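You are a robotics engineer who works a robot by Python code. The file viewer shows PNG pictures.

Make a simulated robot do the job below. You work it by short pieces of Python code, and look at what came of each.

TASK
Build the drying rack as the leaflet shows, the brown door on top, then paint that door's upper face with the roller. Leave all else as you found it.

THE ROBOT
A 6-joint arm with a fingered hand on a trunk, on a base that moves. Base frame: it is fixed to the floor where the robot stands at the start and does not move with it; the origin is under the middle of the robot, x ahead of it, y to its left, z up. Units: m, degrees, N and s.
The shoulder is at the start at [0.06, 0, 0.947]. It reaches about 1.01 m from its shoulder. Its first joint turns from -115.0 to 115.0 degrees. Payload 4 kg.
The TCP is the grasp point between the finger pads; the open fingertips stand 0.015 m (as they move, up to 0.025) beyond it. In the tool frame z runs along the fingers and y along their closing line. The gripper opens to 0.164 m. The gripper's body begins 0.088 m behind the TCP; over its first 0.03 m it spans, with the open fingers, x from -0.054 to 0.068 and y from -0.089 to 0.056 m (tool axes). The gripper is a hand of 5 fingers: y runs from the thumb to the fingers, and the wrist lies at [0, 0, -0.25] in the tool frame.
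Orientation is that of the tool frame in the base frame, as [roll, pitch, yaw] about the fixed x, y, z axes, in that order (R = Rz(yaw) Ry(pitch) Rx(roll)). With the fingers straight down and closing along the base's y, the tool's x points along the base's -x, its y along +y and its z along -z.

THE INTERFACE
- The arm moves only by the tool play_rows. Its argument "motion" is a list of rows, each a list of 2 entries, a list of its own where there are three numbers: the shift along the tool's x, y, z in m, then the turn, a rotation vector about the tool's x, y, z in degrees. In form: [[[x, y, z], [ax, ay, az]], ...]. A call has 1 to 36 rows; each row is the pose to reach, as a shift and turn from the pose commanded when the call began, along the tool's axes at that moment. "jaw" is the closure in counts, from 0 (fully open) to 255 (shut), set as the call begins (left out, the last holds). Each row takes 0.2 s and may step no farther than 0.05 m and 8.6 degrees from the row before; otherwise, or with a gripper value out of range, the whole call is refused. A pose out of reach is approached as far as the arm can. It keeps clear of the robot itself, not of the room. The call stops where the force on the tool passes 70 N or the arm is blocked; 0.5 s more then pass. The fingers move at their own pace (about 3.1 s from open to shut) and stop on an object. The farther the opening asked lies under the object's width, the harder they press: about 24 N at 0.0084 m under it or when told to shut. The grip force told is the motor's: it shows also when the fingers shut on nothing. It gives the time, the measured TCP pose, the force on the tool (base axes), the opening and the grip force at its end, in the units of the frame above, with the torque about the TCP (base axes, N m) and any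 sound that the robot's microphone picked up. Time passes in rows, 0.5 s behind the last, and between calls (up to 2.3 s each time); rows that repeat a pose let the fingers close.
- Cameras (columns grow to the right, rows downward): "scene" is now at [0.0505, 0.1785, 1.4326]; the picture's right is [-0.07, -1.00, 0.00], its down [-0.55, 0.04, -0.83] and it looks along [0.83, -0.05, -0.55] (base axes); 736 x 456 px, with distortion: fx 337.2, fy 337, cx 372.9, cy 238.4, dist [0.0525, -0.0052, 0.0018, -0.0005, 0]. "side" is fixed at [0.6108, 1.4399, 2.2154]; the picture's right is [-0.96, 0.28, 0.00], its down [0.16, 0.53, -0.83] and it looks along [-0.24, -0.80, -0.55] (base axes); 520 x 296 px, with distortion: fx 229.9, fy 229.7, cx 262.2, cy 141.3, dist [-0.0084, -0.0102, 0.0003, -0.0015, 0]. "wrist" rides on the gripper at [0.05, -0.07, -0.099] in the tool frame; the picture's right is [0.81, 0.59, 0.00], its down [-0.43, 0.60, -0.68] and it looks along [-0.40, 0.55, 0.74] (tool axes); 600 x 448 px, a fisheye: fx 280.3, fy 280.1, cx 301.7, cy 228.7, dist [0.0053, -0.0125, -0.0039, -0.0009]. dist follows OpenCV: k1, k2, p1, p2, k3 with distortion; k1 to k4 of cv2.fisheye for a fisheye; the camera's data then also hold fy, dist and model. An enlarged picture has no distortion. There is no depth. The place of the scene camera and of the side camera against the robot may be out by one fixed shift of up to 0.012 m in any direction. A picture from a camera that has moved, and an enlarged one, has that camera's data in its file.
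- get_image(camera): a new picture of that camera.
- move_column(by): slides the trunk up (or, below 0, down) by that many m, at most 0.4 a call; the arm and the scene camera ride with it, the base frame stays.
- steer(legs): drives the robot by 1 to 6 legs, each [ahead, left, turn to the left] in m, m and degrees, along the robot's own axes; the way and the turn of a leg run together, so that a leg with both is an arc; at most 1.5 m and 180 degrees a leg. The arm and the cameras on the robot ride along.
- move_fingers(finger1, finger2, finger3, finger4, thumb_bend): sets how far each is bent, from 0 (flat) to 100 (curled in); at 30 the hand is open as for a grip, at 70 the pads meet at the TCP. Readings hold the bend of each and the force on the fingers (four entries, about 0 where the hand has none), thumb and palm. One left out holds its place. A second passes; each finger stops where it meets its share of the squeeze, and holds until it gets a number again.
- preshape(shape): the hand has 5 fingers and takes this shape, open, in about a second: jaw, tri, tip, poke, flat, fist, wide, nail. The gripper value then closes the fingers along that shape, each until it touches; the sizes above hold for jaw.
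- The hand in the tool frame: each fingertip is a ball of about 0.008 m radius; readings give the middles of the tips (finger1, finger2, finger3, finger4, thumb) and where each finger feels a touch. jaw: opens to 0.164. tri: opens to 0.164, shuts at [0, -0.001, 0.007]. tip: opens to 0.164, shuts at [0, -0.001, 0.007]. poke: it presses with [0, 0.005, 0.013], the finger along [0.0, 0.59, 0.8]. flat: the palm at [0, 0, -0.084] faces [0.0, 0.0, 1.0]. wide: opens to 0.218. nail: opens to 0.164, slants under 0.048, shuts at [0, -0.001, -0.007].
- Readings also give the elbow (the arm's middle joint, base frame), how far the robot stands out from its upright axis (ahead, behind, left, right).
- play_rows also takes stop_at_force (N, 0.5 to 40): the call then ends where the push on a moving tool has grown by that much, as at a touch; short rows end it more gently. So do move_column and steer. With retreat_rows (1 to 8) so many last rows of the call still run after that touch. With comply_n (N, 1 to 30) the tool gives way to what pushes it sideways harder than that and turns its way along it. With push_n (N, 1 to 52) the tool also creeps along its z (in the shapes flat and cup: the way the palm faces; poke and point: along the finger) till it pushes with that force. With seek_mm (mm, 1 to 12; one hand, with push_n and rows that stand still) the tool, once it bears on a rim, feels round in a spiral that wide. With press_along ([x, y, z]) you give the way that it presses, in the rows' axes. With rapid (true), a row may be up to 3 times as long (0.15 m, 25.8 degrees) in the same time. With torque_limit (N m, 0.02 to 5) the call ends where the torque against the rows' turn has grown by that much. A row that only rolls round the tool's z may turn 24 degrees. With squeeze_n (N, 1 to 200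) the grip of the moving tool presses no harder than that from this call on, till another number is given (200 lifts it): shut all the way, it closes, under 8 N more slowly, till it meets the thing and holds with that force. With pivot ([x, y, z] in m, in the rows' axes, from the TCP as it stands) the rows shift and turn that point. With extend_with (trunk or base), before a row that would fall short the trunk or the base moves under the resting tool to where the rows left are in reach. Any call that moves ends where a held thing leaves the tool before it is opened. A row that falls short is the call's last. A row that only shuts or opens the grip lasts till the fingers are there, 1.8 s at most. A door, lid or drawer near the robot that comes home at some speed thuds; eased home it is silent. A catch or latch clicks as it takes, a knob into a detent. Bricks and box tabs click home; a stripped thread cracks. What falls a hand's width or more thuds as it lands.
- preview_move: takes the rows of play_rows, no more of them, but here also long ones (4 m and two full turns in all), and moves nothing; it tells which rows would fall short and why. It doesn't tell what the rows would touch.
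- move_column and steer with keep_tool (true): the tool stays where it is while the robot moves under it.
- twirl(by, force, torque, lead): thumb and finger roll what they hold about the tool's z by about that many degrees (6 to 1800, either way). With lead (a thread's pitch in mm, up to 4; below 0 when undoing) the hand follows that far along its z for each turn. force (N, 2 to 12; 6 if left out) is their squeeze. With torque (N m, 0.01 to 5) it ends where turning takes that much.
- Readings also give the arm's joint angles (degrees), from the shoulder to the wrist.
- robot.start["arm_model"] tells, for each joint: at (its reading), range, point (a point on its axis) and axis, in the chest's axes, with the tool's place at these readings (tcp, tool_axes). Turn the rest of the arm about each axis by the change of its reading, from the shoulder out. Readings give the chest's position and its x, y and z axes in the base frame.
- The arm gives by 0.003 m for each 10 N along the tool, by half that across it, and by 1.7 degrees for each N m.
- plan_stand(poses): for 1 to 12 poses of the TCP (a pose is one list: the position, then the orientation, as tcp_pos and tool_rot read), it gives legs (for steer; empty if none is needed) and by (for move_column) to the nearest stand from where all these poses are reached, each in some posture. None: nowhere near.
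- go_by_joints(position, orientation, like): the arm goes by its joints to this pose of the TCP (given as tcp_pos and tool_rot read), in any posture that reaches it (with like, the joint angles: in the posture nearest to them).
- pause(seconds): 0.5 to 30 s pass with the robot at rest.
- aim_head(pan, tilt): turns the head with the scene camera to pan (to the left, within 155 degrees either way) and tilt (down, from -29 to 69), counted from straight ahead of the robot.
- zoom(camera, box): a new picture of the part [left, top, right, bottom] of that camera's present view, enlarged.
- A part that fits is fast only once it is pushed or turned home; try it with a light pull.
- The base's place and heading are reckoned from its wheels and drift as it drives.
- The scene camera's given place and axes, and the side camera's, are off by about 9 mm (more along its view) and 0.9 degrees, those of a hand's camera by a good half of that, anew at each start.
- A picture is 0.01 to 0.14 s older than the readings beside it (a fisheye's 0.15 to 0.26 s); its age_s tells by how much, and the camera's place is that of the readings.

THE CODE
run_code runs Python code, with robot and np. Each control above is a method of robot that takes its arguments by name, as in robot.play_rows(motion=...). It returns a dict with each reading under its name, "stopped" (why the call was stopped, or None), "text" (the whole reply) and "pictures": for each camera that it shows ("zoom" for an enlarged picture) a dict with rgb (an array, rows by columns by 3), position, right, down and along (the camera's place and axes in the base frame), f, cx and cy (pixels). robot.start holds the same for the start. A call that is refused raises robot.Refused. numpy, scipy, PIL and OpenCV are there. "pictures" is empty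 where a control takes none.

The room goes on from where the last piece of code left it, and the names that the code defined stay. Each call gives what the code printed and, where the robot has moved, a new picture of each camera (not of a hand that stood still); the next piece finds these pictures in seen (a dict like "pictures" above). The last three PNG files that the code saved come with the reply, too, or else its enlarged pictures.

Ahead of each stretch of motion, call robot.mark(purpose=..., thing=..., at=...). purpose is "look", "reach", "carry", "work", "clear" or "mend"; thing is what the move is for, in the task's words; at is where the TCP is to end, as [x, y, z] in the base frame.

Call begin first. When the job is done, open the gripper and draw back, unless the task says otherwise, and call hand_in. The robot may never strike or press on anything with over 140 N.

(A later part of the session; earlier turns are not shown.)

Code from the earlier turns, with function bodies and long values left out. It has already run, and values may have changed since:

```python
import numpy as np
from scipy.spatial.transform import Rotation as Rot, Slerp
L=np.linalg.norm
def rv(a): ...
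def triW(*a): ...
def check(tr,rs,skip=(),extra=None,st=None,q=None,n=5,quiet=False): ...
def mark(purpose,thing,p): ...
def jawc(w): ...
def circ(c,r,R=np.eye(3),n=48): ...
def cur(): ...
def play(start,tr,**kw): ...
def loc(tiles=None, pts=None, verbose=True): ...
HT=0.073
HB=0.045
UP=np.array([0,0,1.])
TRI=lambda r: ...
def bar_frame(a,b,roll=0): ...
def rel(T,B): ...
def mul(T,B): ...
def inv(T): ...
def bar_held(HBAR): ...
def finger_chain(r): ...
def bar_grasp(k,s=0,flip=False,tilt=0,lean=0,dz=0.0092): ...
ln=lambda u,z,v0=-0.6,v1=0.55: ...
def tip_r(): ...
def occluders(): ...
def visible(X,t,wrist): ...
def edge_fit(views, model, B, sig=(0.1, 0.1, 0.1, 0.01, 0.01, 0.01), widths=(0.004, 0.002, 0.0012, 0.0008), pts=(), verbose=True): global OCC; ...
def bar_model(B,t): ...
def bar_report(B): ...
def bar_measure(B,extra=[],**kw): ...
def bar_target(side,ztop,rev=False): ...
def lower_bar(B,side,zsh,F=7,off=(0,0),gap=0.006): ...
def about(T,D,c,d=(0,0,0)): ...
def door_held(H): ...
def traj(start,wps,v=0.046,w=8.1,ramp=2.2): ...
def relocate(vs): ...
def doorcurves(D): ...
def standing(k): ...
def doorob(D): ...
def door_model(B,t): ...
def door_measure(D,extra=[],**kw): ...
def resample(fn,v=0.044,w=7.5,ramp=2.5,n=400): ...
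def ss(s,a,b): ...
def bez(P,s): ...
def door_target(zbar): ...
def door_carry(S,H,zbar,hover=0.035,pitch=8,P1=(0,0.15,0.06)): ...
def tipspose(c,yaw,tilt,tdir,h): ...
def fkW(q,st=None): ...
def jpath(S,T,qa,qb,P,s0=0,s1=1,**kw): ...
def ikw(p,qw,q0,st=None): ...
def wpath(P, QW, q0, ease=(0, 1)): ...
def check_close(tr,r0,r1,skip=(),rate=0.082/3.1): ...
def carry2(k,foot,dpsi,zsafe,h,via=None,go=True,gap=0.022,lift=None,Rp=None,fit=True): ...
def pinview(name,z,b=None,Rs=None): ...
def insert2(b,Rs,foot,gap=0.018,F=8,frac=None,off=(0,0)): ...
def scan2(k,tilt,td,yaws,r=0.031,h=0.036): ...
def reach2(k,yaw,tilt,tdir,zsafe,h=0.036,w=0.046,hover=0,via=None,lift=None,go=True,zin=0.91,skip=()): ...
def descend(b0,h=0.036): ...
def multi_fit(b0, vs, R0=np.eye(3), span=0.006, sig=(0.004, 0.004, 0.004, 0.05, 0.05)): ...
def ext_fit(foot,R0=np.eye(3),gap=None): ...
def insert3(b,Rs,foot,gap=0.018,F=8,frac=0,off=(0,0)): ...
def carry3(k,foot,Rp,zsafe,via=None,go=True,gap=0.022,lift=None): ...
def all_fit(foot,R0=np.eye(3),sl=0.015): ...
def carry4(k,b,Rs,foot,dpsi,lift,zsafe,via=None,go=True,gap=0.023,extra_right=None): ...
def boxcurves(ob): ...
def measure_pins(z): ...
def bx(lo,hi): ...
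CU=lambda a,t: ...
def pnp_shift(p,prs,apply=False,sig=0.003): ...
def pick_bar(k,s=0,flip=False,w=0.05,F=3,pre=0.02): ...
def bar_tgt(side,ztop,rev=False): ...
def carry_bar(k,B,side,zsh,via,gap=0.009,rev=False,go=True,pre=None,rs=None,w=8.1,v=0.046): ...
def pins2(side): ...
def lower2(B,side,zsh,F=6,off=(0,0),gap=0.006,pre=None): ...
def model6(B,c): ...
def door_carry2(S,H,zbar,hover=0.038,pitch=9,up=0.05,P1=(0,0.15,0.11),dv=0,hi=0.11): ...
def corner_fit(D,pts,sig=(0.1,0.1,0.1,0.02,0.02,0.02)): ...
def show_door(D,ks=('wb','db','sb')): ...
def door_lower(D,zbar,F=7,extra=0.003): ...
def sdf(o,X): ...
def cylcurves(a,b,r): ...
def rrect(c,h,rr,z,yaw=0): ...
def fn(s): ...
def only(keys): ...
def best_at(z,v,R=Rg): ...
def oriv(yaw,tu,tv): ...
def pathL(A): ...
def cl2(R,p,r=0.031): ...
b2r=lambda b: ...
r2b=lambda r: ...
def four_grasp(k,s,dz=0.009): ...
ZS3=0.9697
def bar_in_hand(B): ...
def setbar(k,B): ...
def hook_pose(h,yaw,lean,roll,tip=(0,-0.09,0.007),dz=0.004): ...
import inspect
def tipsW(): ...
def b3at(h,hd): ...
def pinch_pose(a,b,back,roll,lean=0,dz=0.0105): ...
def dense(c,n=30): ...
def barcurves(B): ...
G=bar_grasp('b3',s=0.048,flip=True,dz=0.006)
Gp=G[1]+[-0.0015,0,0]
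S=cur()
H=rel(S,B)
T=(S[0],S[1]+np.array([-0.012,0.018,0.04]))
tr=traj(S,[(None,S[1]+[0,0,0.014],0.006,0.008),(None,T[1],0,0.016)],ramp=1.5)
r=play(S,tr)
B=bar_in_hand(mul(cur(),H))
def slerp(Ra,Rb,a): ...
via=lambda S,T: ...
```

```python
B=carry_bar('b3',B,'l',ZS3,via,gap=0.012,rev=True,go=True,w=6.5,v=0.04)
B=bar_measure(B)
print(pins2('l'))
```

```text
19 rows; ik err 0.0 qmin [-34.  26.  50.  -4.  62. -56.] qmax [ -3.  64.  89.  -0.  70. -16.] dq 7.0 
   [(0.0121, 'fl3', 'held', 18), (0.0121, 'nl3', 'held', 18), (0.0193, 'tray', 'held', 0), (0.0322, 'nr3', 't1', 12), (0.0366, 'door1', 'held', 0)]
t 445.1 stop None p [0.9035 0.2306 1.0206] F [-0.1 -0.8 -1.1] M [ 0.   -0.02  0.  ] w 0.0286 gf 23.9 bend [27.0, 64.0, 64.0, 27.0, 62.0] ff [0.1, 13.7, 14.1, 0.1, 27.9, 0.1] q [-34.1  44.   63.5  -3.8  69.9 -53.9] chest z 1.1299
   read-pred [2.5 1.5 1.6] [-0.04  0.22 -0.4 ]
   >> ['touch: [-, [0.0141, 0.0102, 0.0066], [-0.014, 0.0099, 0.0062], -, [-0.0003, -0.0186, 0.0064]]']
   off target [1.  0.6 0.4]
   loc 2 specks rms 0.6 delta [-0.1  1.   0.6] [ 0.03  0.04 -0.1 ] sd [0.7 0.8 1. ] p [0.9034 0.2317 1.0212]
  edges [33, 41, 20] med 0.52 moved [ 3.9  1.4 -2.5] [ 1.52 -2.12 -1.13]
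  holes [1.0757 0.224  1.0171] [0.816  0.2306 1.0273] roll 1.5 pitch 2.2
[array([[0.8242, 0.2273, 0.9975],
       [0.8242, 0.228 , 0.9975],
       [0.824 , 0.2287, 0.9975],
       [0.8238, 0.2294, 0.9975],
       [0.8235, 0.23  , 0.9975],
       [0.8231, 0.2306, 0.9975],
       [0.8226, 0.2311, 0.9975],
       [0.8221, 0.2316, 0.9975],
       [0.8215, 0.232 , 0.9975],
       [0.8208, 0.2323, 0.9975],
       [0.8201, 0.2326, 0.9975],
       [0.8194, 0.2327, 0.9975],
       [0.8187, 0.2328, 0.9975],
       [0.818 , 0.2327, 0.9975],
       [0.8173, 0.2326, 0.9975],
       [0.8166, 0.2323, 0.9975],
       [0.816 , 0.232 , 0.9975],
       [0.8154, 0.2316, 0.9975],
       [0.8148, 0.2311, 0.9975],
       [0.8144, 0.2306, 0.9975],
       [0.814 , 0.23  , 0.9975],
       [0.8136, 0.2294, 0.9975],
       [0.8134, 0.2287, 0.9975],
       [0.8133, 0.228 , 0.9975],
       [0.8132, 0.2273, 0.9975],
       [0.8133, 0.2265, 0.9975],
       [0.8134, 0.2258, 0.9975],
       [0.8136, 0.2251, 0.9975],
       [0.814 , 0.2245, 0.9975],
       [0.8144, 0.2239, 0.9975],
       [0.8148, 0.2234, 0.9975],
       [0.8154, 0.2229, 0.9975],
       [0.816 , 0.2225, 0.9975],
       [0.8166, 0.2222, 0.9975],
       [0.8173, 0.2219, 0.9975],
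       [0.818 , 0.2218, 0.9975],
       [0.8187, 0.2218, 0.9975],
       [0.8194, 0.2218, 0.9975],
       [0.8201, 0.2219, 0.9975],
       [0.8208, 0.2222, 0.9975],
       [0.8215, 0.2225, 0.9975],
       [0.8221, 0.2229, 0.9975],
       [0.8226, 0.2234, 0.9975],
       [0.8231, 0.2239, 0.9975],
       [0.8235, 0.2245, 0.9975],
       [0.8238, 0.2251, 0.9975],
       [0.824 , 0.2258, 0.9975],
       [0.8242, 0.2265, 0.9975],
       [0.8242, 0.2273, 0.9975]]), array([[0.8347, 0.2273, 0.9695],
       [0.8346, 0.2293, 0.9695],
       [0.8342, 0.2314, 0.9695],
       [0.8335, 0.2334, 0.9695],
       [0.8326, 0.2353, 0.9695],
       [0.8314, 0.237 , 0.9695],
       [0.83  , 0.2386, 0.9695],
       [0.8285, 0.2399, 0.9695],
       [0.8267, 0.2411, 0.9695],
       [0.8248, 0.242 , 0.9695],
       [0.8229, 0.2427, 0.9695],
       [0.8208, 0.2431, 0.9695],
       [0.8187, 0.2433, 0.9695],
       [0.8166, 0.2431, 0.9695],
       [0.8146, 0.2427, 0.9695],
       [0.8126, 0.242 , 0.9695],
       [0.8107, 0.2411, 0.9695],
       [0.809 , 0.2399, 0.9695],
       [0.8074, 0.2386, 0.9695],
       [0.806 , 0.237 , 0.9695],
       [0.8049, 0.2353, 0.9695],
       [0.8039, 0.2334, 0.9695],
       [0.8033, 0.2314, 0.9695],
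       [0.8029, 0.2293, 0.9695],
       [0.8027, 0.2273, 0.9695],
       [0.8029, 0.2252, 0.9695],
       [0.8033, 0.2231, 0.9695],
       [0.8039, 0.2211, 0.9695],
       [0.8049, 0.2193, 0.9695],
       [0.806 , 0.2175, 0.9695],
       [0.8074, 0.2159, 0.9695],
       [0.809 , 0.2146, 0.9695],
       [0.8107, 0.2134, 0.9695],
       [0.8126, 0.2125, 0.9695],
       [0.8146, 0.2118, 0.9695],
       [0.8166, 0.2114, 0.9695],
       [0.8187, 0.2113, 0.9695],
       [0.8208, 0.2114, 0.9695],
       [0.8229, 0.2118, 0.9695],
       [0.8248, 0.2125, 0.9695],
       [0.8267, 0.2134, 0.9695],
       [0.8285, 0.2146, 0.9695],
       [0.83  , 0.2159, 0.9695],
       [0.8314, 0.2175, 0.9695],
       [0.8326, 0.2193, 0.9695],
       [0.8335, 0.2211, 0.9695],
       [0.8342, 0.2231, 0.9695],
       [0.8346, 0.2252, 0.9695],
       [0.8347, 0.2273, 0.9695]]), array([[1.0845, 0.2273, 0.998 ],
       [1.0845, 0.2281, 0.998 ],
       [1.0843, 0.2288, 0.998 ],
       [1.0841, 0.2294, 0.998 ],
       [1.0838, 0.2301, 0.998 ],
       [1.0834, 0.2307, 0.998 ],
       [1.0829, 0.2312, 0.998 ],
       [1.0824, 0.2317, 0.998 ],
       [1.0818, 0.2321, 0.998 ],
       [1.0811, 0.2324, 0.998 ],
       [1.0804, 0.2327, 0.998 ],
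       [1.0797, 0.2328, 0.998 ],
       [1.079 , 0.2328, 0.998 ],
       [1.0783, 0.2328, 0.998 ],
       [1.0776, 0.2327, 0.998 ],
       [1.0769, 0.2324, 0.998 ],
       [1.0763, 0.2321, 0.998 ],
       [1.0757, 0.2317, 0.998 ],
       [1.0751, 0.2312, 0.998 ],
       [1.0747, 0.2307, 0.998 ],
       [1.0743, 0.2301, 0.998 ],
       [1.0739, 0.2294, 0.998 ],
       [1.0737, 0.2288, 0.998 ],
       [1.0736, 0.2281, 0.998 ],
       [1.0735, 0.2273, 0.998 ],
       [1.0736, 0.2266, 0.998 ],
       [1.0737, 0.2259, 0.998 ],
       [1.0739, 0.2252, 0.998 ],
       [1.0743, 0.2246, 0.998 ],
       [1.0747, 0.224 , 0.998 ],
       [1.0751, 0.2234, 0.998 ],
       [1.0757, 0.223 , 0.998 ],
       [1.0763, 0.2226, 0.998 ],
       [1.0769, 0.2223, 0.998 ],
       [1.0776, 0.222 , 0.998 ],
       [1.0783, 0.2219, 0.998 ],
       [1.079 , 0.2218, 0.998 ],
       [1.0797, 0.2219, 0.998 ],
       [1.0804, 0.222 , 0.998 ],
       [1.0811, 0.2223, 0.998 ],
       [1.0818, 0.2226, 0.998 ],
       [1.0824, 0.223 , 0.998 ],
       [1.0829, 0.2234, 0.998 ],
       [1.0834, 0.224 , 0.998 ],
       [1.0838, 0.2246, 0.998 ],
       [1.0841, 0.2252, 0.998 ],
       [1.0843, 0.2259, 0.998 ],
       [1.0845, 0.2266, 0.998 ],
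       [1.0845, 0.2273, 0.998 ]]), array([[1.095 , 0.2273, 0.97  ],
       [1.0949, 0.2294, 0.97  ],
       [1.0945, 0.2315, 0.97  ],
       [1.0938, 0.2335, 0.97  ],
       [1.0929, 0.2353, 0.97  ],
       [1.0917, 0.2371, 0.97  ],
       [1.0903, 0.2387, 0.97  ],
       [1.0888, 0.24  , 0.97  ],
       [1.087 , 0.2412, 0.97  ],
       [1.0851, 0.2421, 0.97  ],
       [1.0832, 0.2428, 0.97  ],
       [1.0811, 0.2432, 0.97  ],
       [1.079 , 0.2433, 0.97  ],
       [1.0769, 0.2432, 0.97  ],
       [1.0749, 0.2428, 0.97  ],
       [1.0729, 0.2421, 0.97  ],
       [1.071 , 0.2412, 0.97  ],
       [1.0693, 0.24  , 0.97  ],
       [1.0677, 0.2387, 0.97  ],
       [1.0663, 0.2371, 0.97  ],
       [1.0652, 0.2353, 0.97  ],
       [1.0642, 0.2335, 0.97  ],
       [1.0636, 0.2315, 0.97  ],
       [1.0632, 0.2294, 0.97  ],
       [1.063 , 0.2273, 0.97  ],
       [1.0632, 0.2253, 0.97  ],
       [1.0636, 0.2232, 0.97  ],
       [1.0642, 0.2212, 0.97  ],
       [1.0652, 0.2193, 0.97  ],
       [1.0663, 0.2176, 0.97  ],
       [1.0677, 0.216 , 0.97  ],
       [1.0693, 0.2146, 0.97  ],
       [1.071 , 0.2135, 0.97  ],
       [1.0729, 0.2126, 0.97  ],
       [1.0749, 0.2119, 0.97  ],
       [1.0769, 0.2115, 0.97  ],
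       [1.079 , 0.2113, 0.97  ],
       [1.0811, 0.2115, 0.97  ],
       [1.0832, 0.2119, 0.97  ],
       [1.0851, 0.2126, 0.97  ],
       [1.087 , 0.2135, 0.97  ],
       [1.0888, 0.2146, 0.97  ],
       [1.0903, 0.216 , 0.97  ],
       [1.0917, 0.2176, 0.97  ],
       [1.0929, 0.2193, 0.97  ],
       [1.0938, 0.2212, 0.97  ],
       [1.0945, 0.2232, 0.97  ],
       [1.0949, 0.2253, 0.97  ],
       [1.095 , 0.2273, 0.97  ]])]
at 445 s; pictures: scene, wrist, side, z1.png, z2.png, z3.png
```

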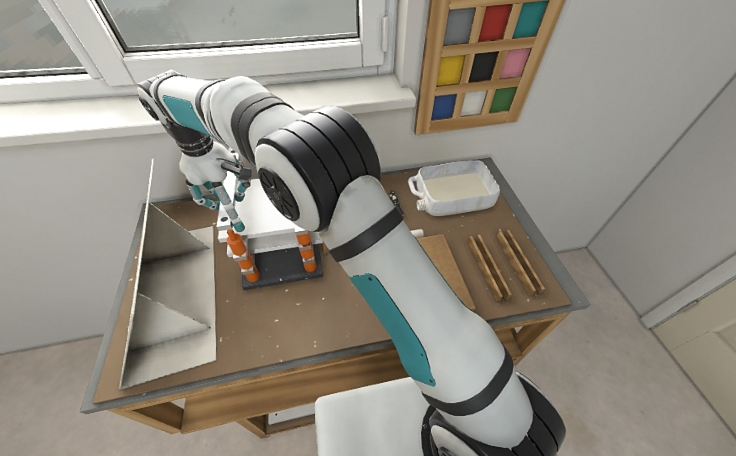

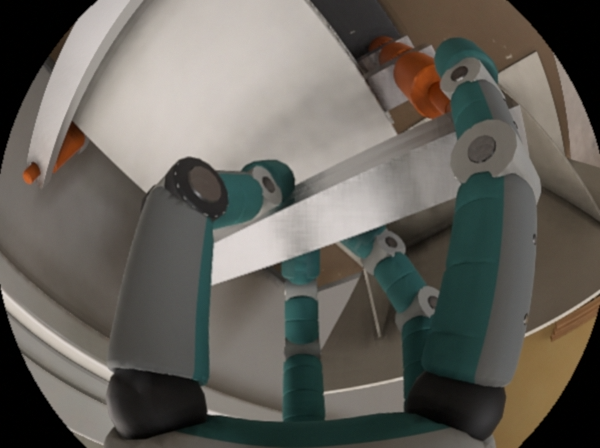

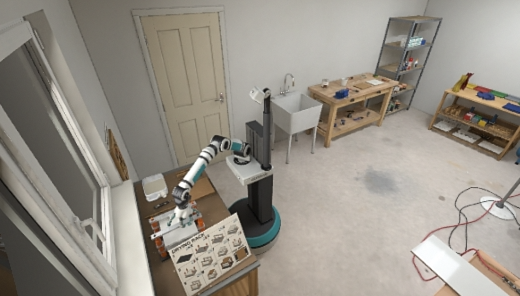

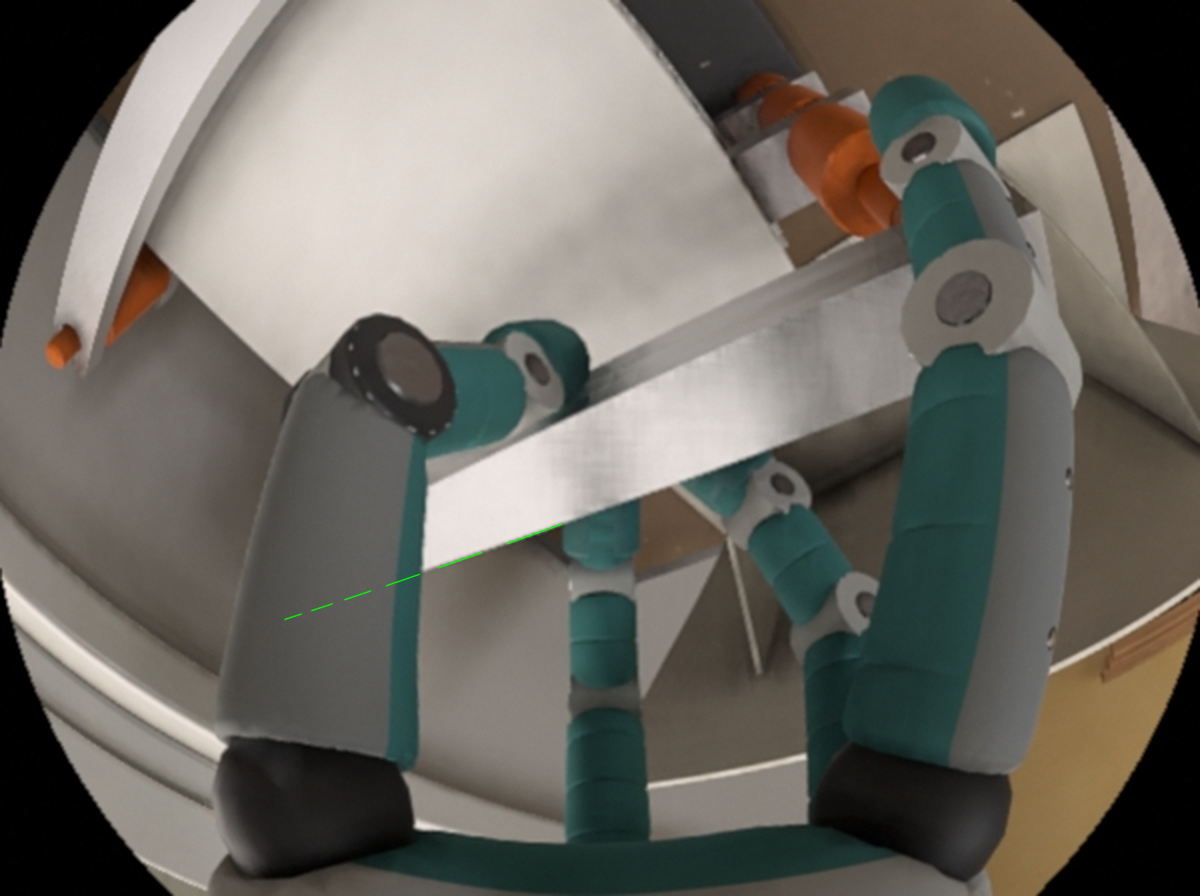

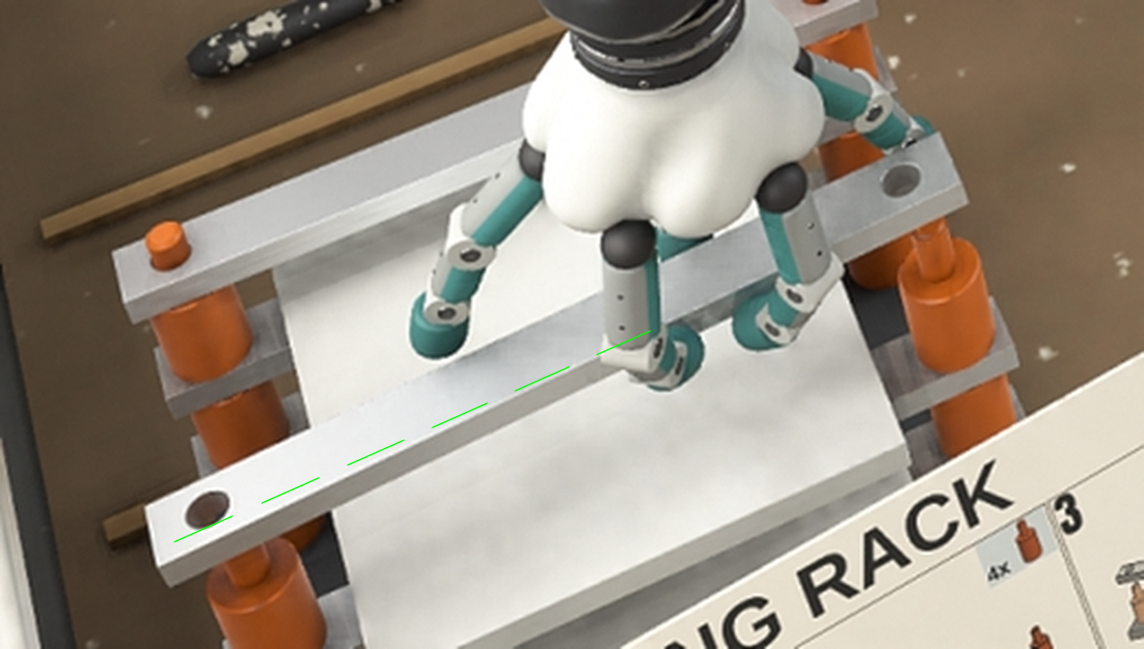

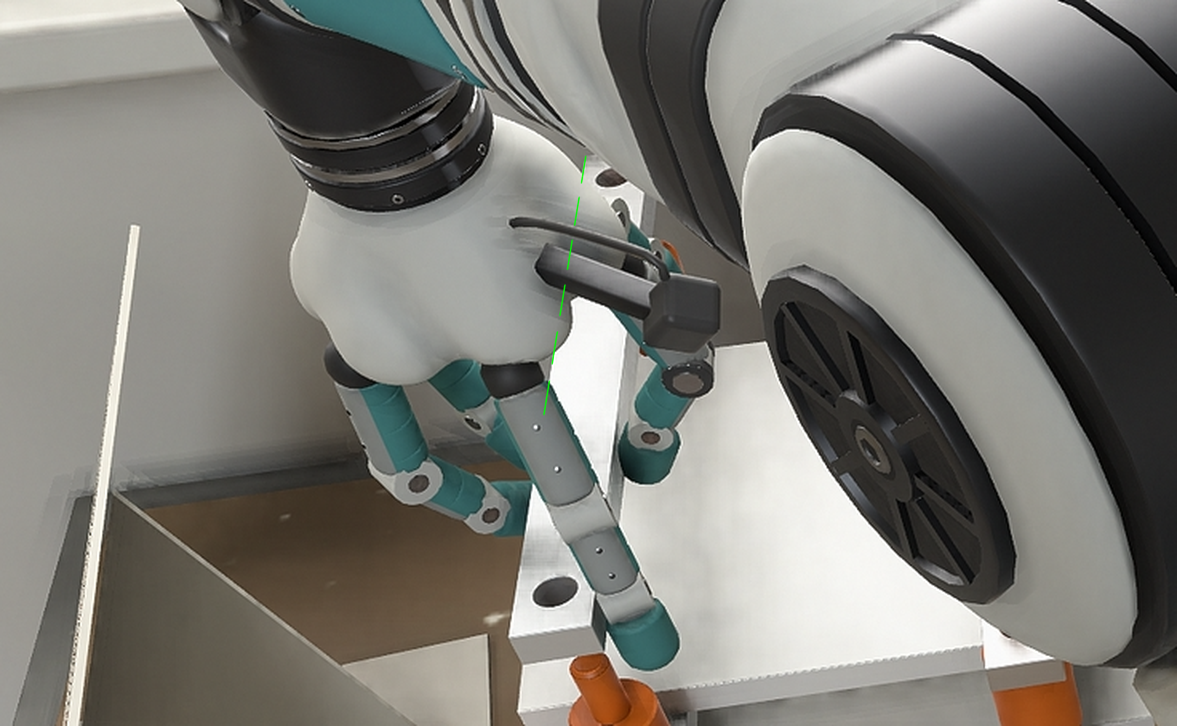

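```python
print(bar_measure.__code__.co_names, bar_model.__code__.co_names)
def barcurves(B):
    P=lambda a,b: np.linspace(a,b,40)@B[0].T+B[1]
    return [circ(B[1]+B[0][:,0]*s,0.0072,B[0]) for s in(-0.13,0.13)]+[P([-.15,y,0],[.15,y,0]) for y in(-.014,.014)]+[P([x_,-.014,0],[x_,.014,0]) for x_ in(-.15,.15)]+[P([-.15,y,-.014],[.15,y,-.014]) for y in(-.014,.014)]
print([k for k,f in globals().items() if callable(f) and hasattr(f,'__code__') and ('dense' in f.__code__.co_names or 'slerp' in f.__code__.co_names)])
B=bar_measure(B,extra=pins2('l'))
```

```text
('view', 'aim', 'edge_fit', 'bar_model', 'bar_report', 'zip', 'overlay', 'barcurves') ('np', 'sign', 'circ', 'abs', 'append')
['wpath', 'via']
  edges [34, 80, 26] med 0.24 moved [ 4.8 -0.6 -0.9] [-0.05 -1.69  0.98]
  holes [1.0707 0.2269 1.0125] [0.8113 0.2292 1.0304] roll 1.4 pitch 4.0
at 445 s; pictures: z1.png, z2.png, z3.png
```

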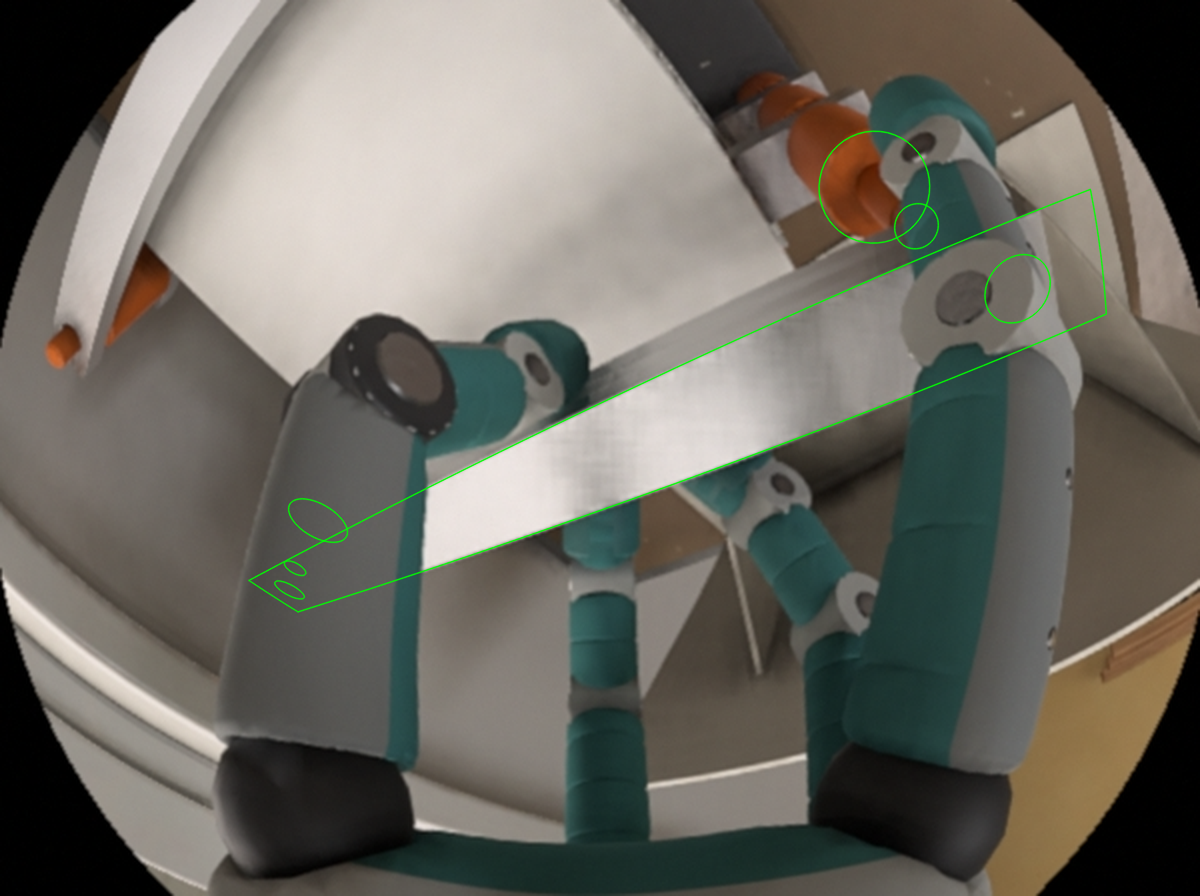

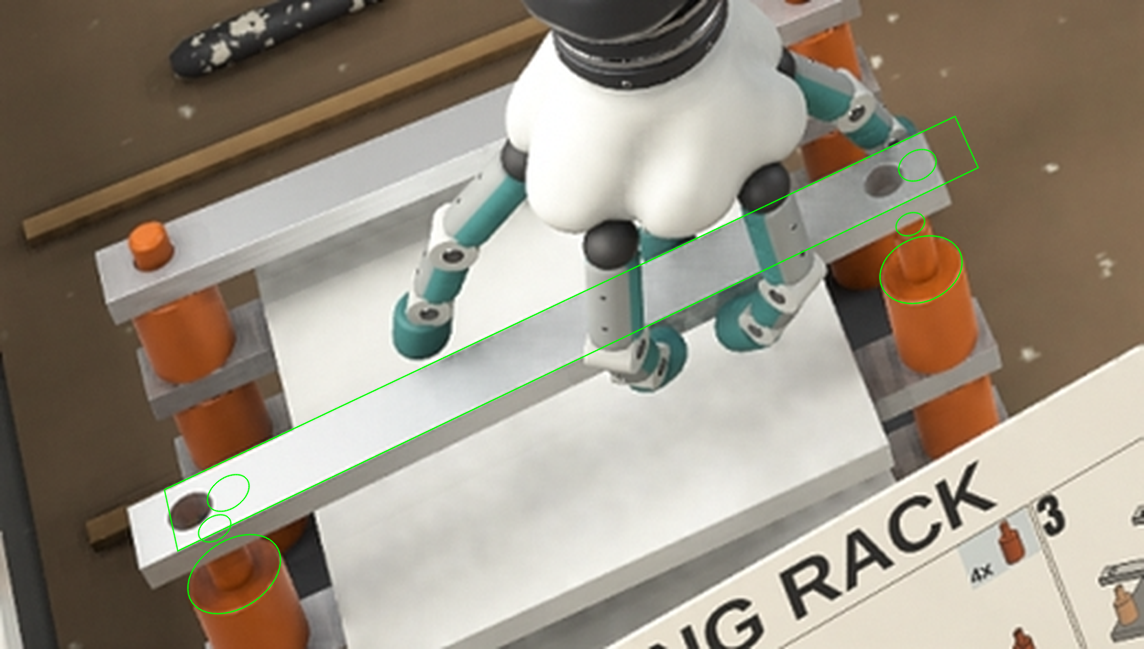

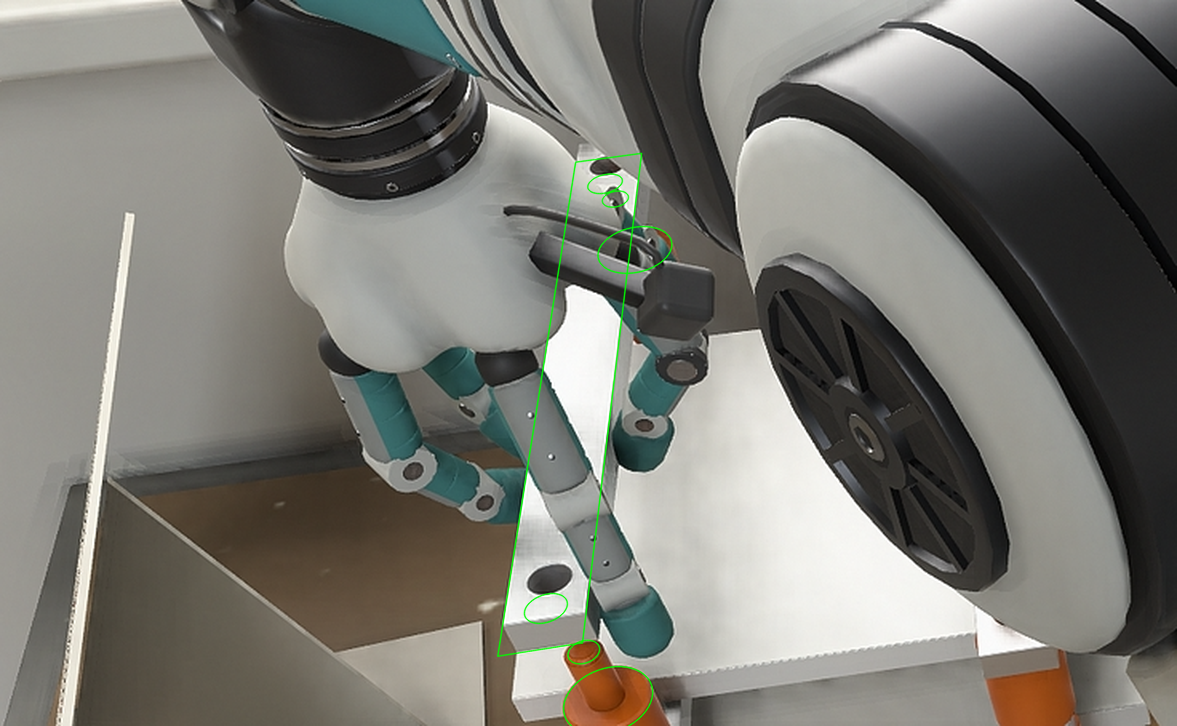

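```python
hn=triW(('db',(882,181)),('sb',(550,578)));hf=triW(('db',(191,511)),('sb',(604,166)));print(hn,hf)
hn=np.array(hn[0] if isinstance(hn,tuple) else hn);hf=np.array(hf[0] if isinstance(hf,tuple) else hf)
B=bar_frame(hf,hn,1.4)
B=bar_measure(B,extra=pins2('l'),widths=(0.0015,0.001,0.0008))
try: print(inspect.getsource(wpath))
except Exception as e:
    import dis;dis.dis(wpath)
```

```text
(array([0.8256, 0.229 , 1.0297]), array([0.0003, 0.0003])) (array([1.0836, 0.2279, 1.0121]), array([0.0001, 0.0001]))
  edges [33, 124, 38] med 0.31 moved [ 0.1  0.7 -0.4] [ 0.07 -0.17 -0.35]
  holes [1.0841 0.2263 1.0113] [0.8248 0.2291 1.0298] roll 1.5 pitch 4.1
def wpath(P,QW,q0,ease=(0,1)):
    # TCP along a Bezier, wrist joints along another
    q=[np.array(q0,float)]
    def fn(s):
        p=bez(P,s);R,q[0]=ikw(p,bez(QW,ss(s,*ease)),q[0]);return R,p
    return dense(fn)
at 445 s; pictures: z1.png, z2.png, z3.png
```

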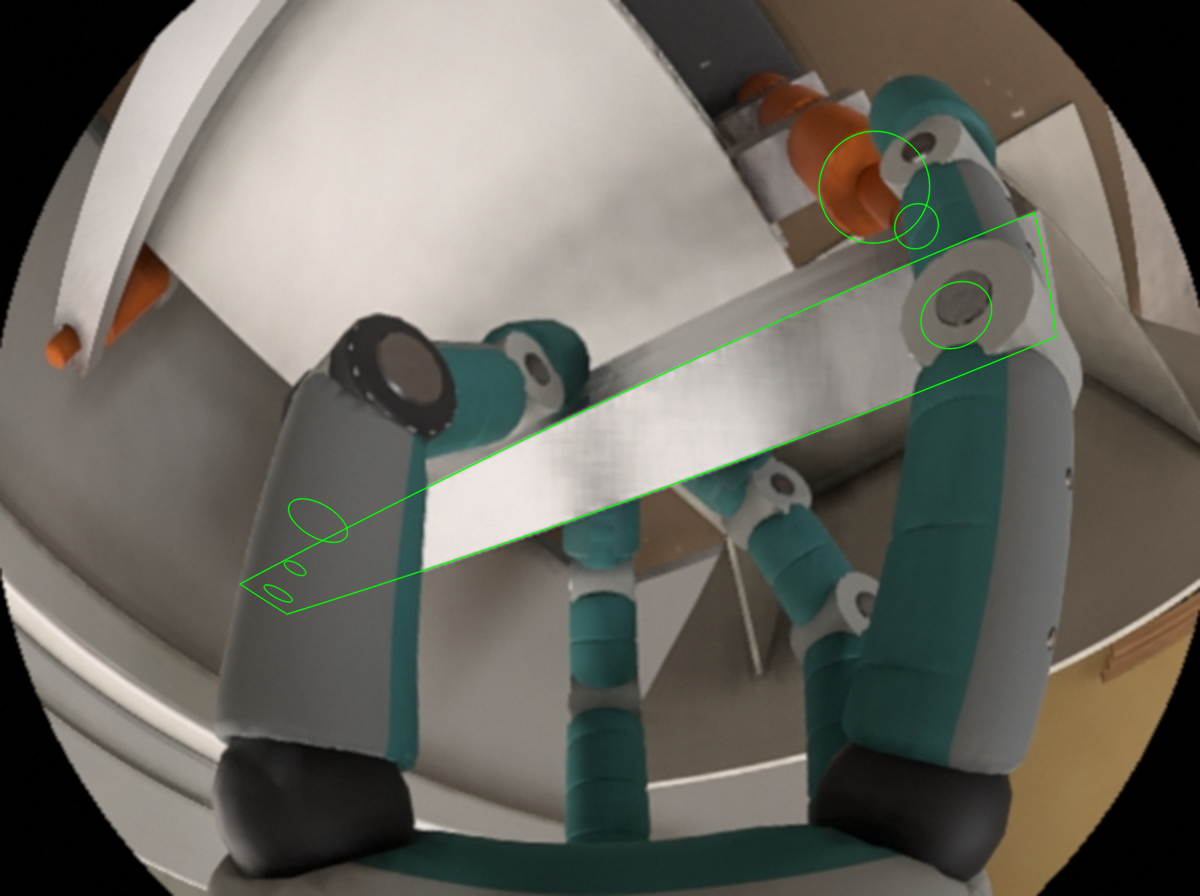

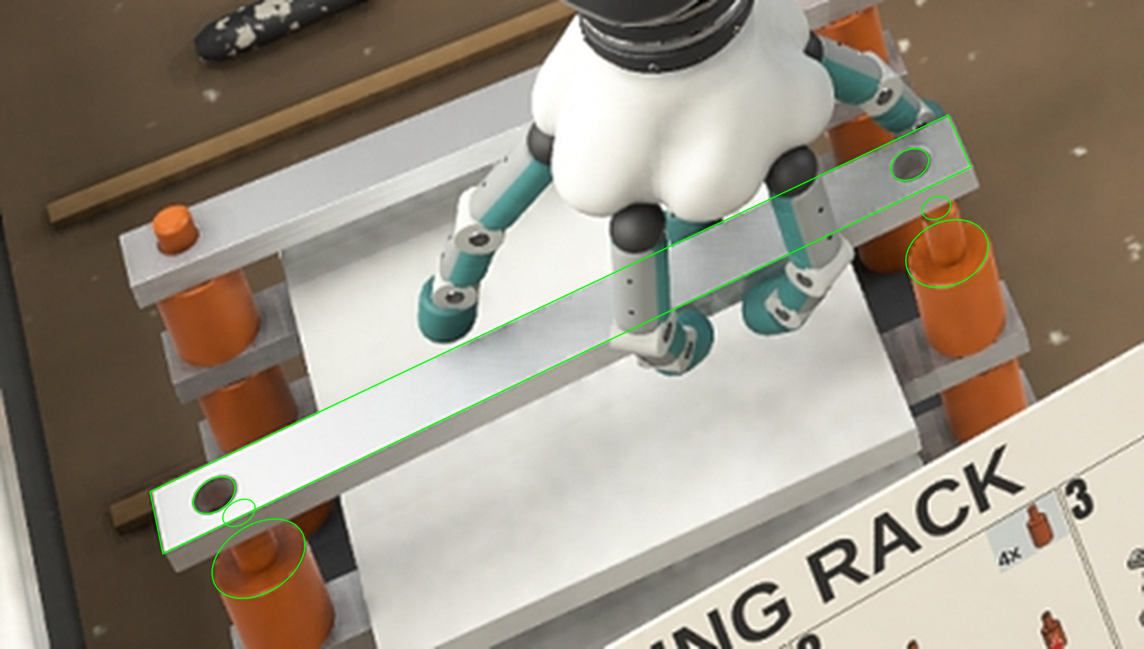

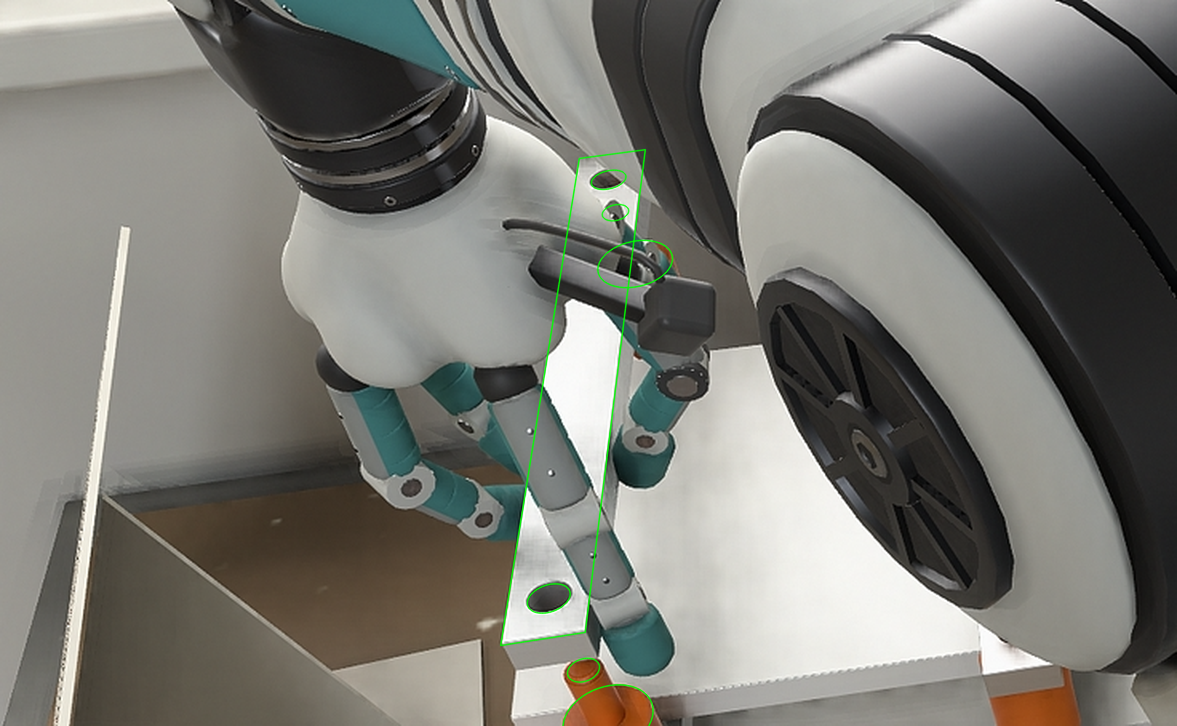

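```python
S=cur();H=rel(S,B);Bt=bar_tgt('l',ZS3+0.014+(HT-HB)+0.005,True);T=mul(Bt,inv(H))
print(HT-HB,Bt,(T[1]-S[1])*1000)
tr=traj(S,[(T[0],T[1],0,0.005)],w=1.2,ramp=1)
r=play(S,tr);loc()
B=bar_measure(mul(cur(),H),extra=pins2('l'),widths=(0.002,0.0012,0.0008))
```

```text
0.027999999999999997 (array([[-1.    ,  0.0003,  0.    ],
       [-0.0003, -1.    ,  0.    ],
       [ 0.    ,  0.    ,  1.    ]]), array([0.9489, 0.2273, 1.0167])) [-5.5235 -0.8963 -7.3733]
t 446.5 stop None p [0.898  0.2304 1.0129] F [-0.3 -0.3 -2.2] M [ 0.02  0.05 -0.02] w 0.0283 gf 23.6 bend [27.0, 64.0, 64.0, 27.0, 62.0] ff [0.0, 14.3, 13.7, 0.0, 27.9, 0.0] q [-34.8  39.8  71.9  -5.3  61.4 -52.6] chest z 1.1299
   read-pred [ 0.2  1.4 -0.5] [-0.01 -0.12 -0.31]
   >> ['touch: [-, [0.0134, 0.0101, 0.0058], [-0.0135, 0.0103, 0.006], -, [-0.0003, -0.0181, 0.0063]]']
   off target [ 0.1  0.4 -0.5]
   loc 1 specks rms 0.45 delta [-2.1  0.6  0.1] [ 0.03  0.04 -0.01] sd [0.7 0.7 1.5] p [0.8959 0.2311 1.0129]
  edges [33, 128, 33] med 0.32 moved [-1.1 -0.1 -1. ] [ 0.26 -1.04 -0.14]
  holes [1.078  0.2272 1.0126] [0.818  0.228  1.0171] roll 0.3 pitch 1.0
(fn, v=0.044, w=7.5, ramp=2.5, n=400)
at 447 s; pictures: scene, wrist, side, z1.png, z2.png, z3.png
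```

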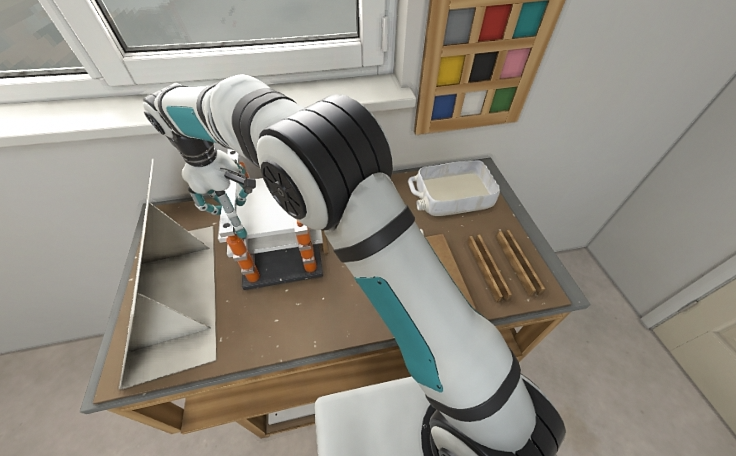

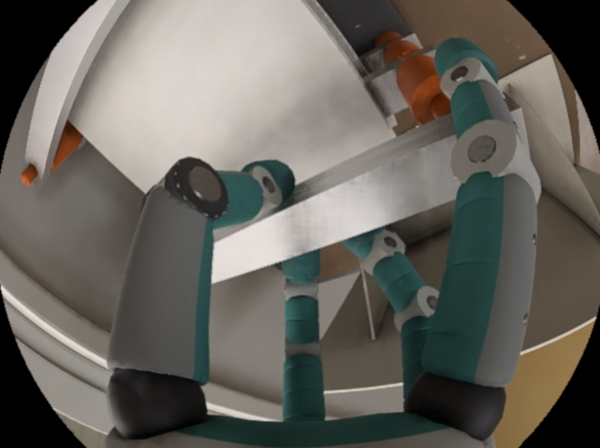

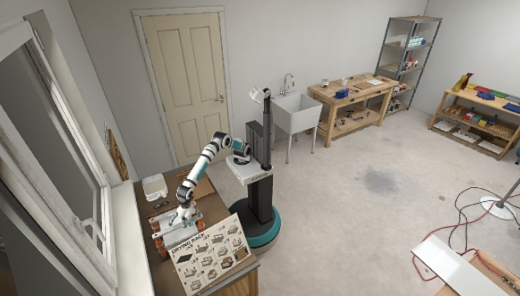

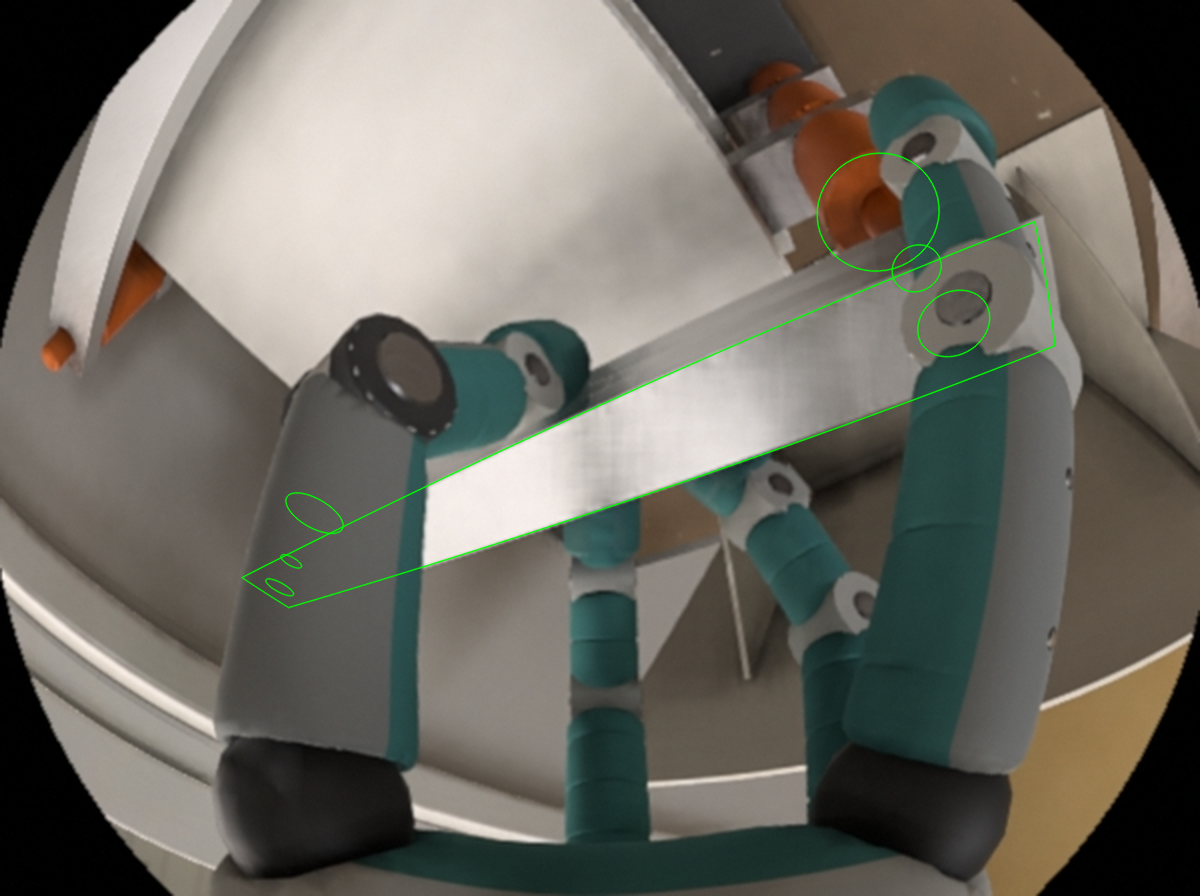

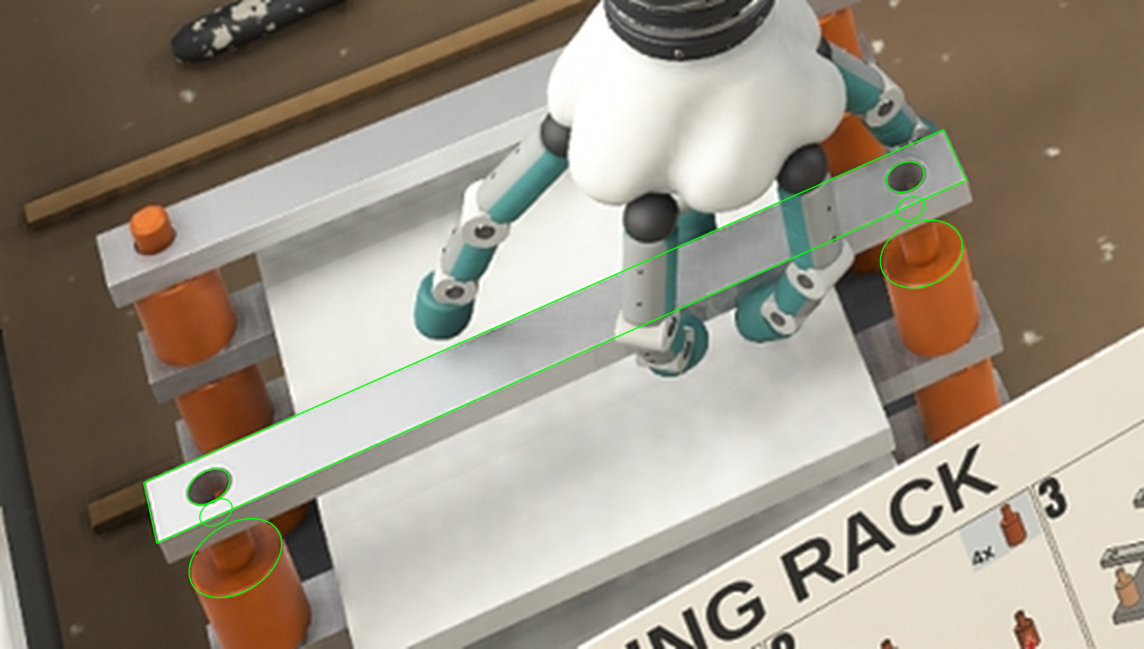

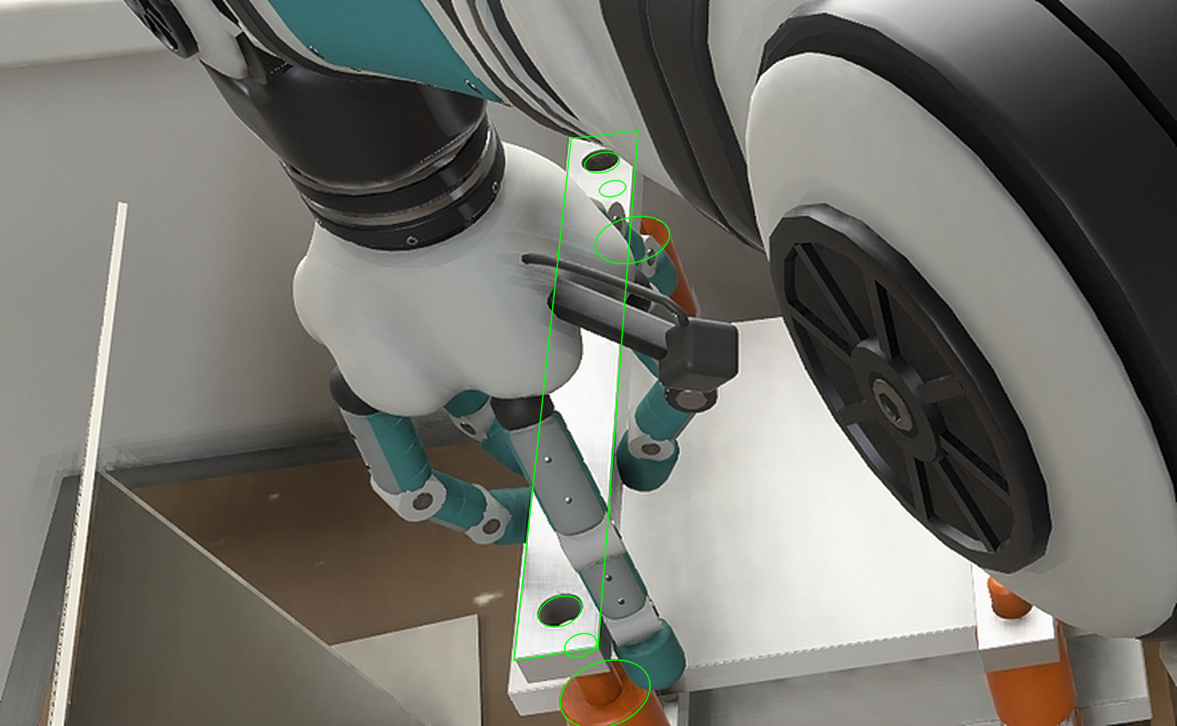

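```python
B=lower2(B,'l',ZS3,F=6,off=(-0.0003,0),gap=0.003)
B=bar_measure(B,extra=pins2('l'),widths=(0.003,0.0015,0.0008))
```

```text
t 449.2 stop None p [0.8989 0.23   0.9783] F [-1.5  0.4  4.7] M [0.02 0.03 0.03] w 0.029 gf 24.0 bend [27.0, 64.0, 64.0, 27.0, 62.0] ff [0.0, 14.5, 13.1, 0.1, 28.0, 0.0] q [-34.8  41.3  74.5  -5.9  56.4 -52.5] chest z 1.1305
   read-pred [ 0.5 -0.2  3.8] [0.02 0.12 0.18]
   >> ['touch: [-, [0.0132, 0.0115, 0.0062], [-0.0136, 0.0116, 0.0063], -, [-0.0005, -0.0169, 0.0055]]']
   off target [ 1.  -0.1  1.5]
   loc 1 specks rms 0.51 delta [-0.7  0.5  0.1] [ 0.02  0.02 -0.01] sd [0.5 0.6 1.5] p [0.8982 0.2306 0.9784]
   above seat [ 1.7 -0.  -2.5]
  edges [31, 125, 34] med 0.36 moved [1.  0.4 1.3] [ 0.66 -0.37 -0.19]
  holes [1.0793 0.2268 0.9816] [0.8193 0.2272 0.9834] roll 0.7 pitch 0.4
at 449 s; pictures: scene, wrist, side, z1.png, z2.png, z3.png
```

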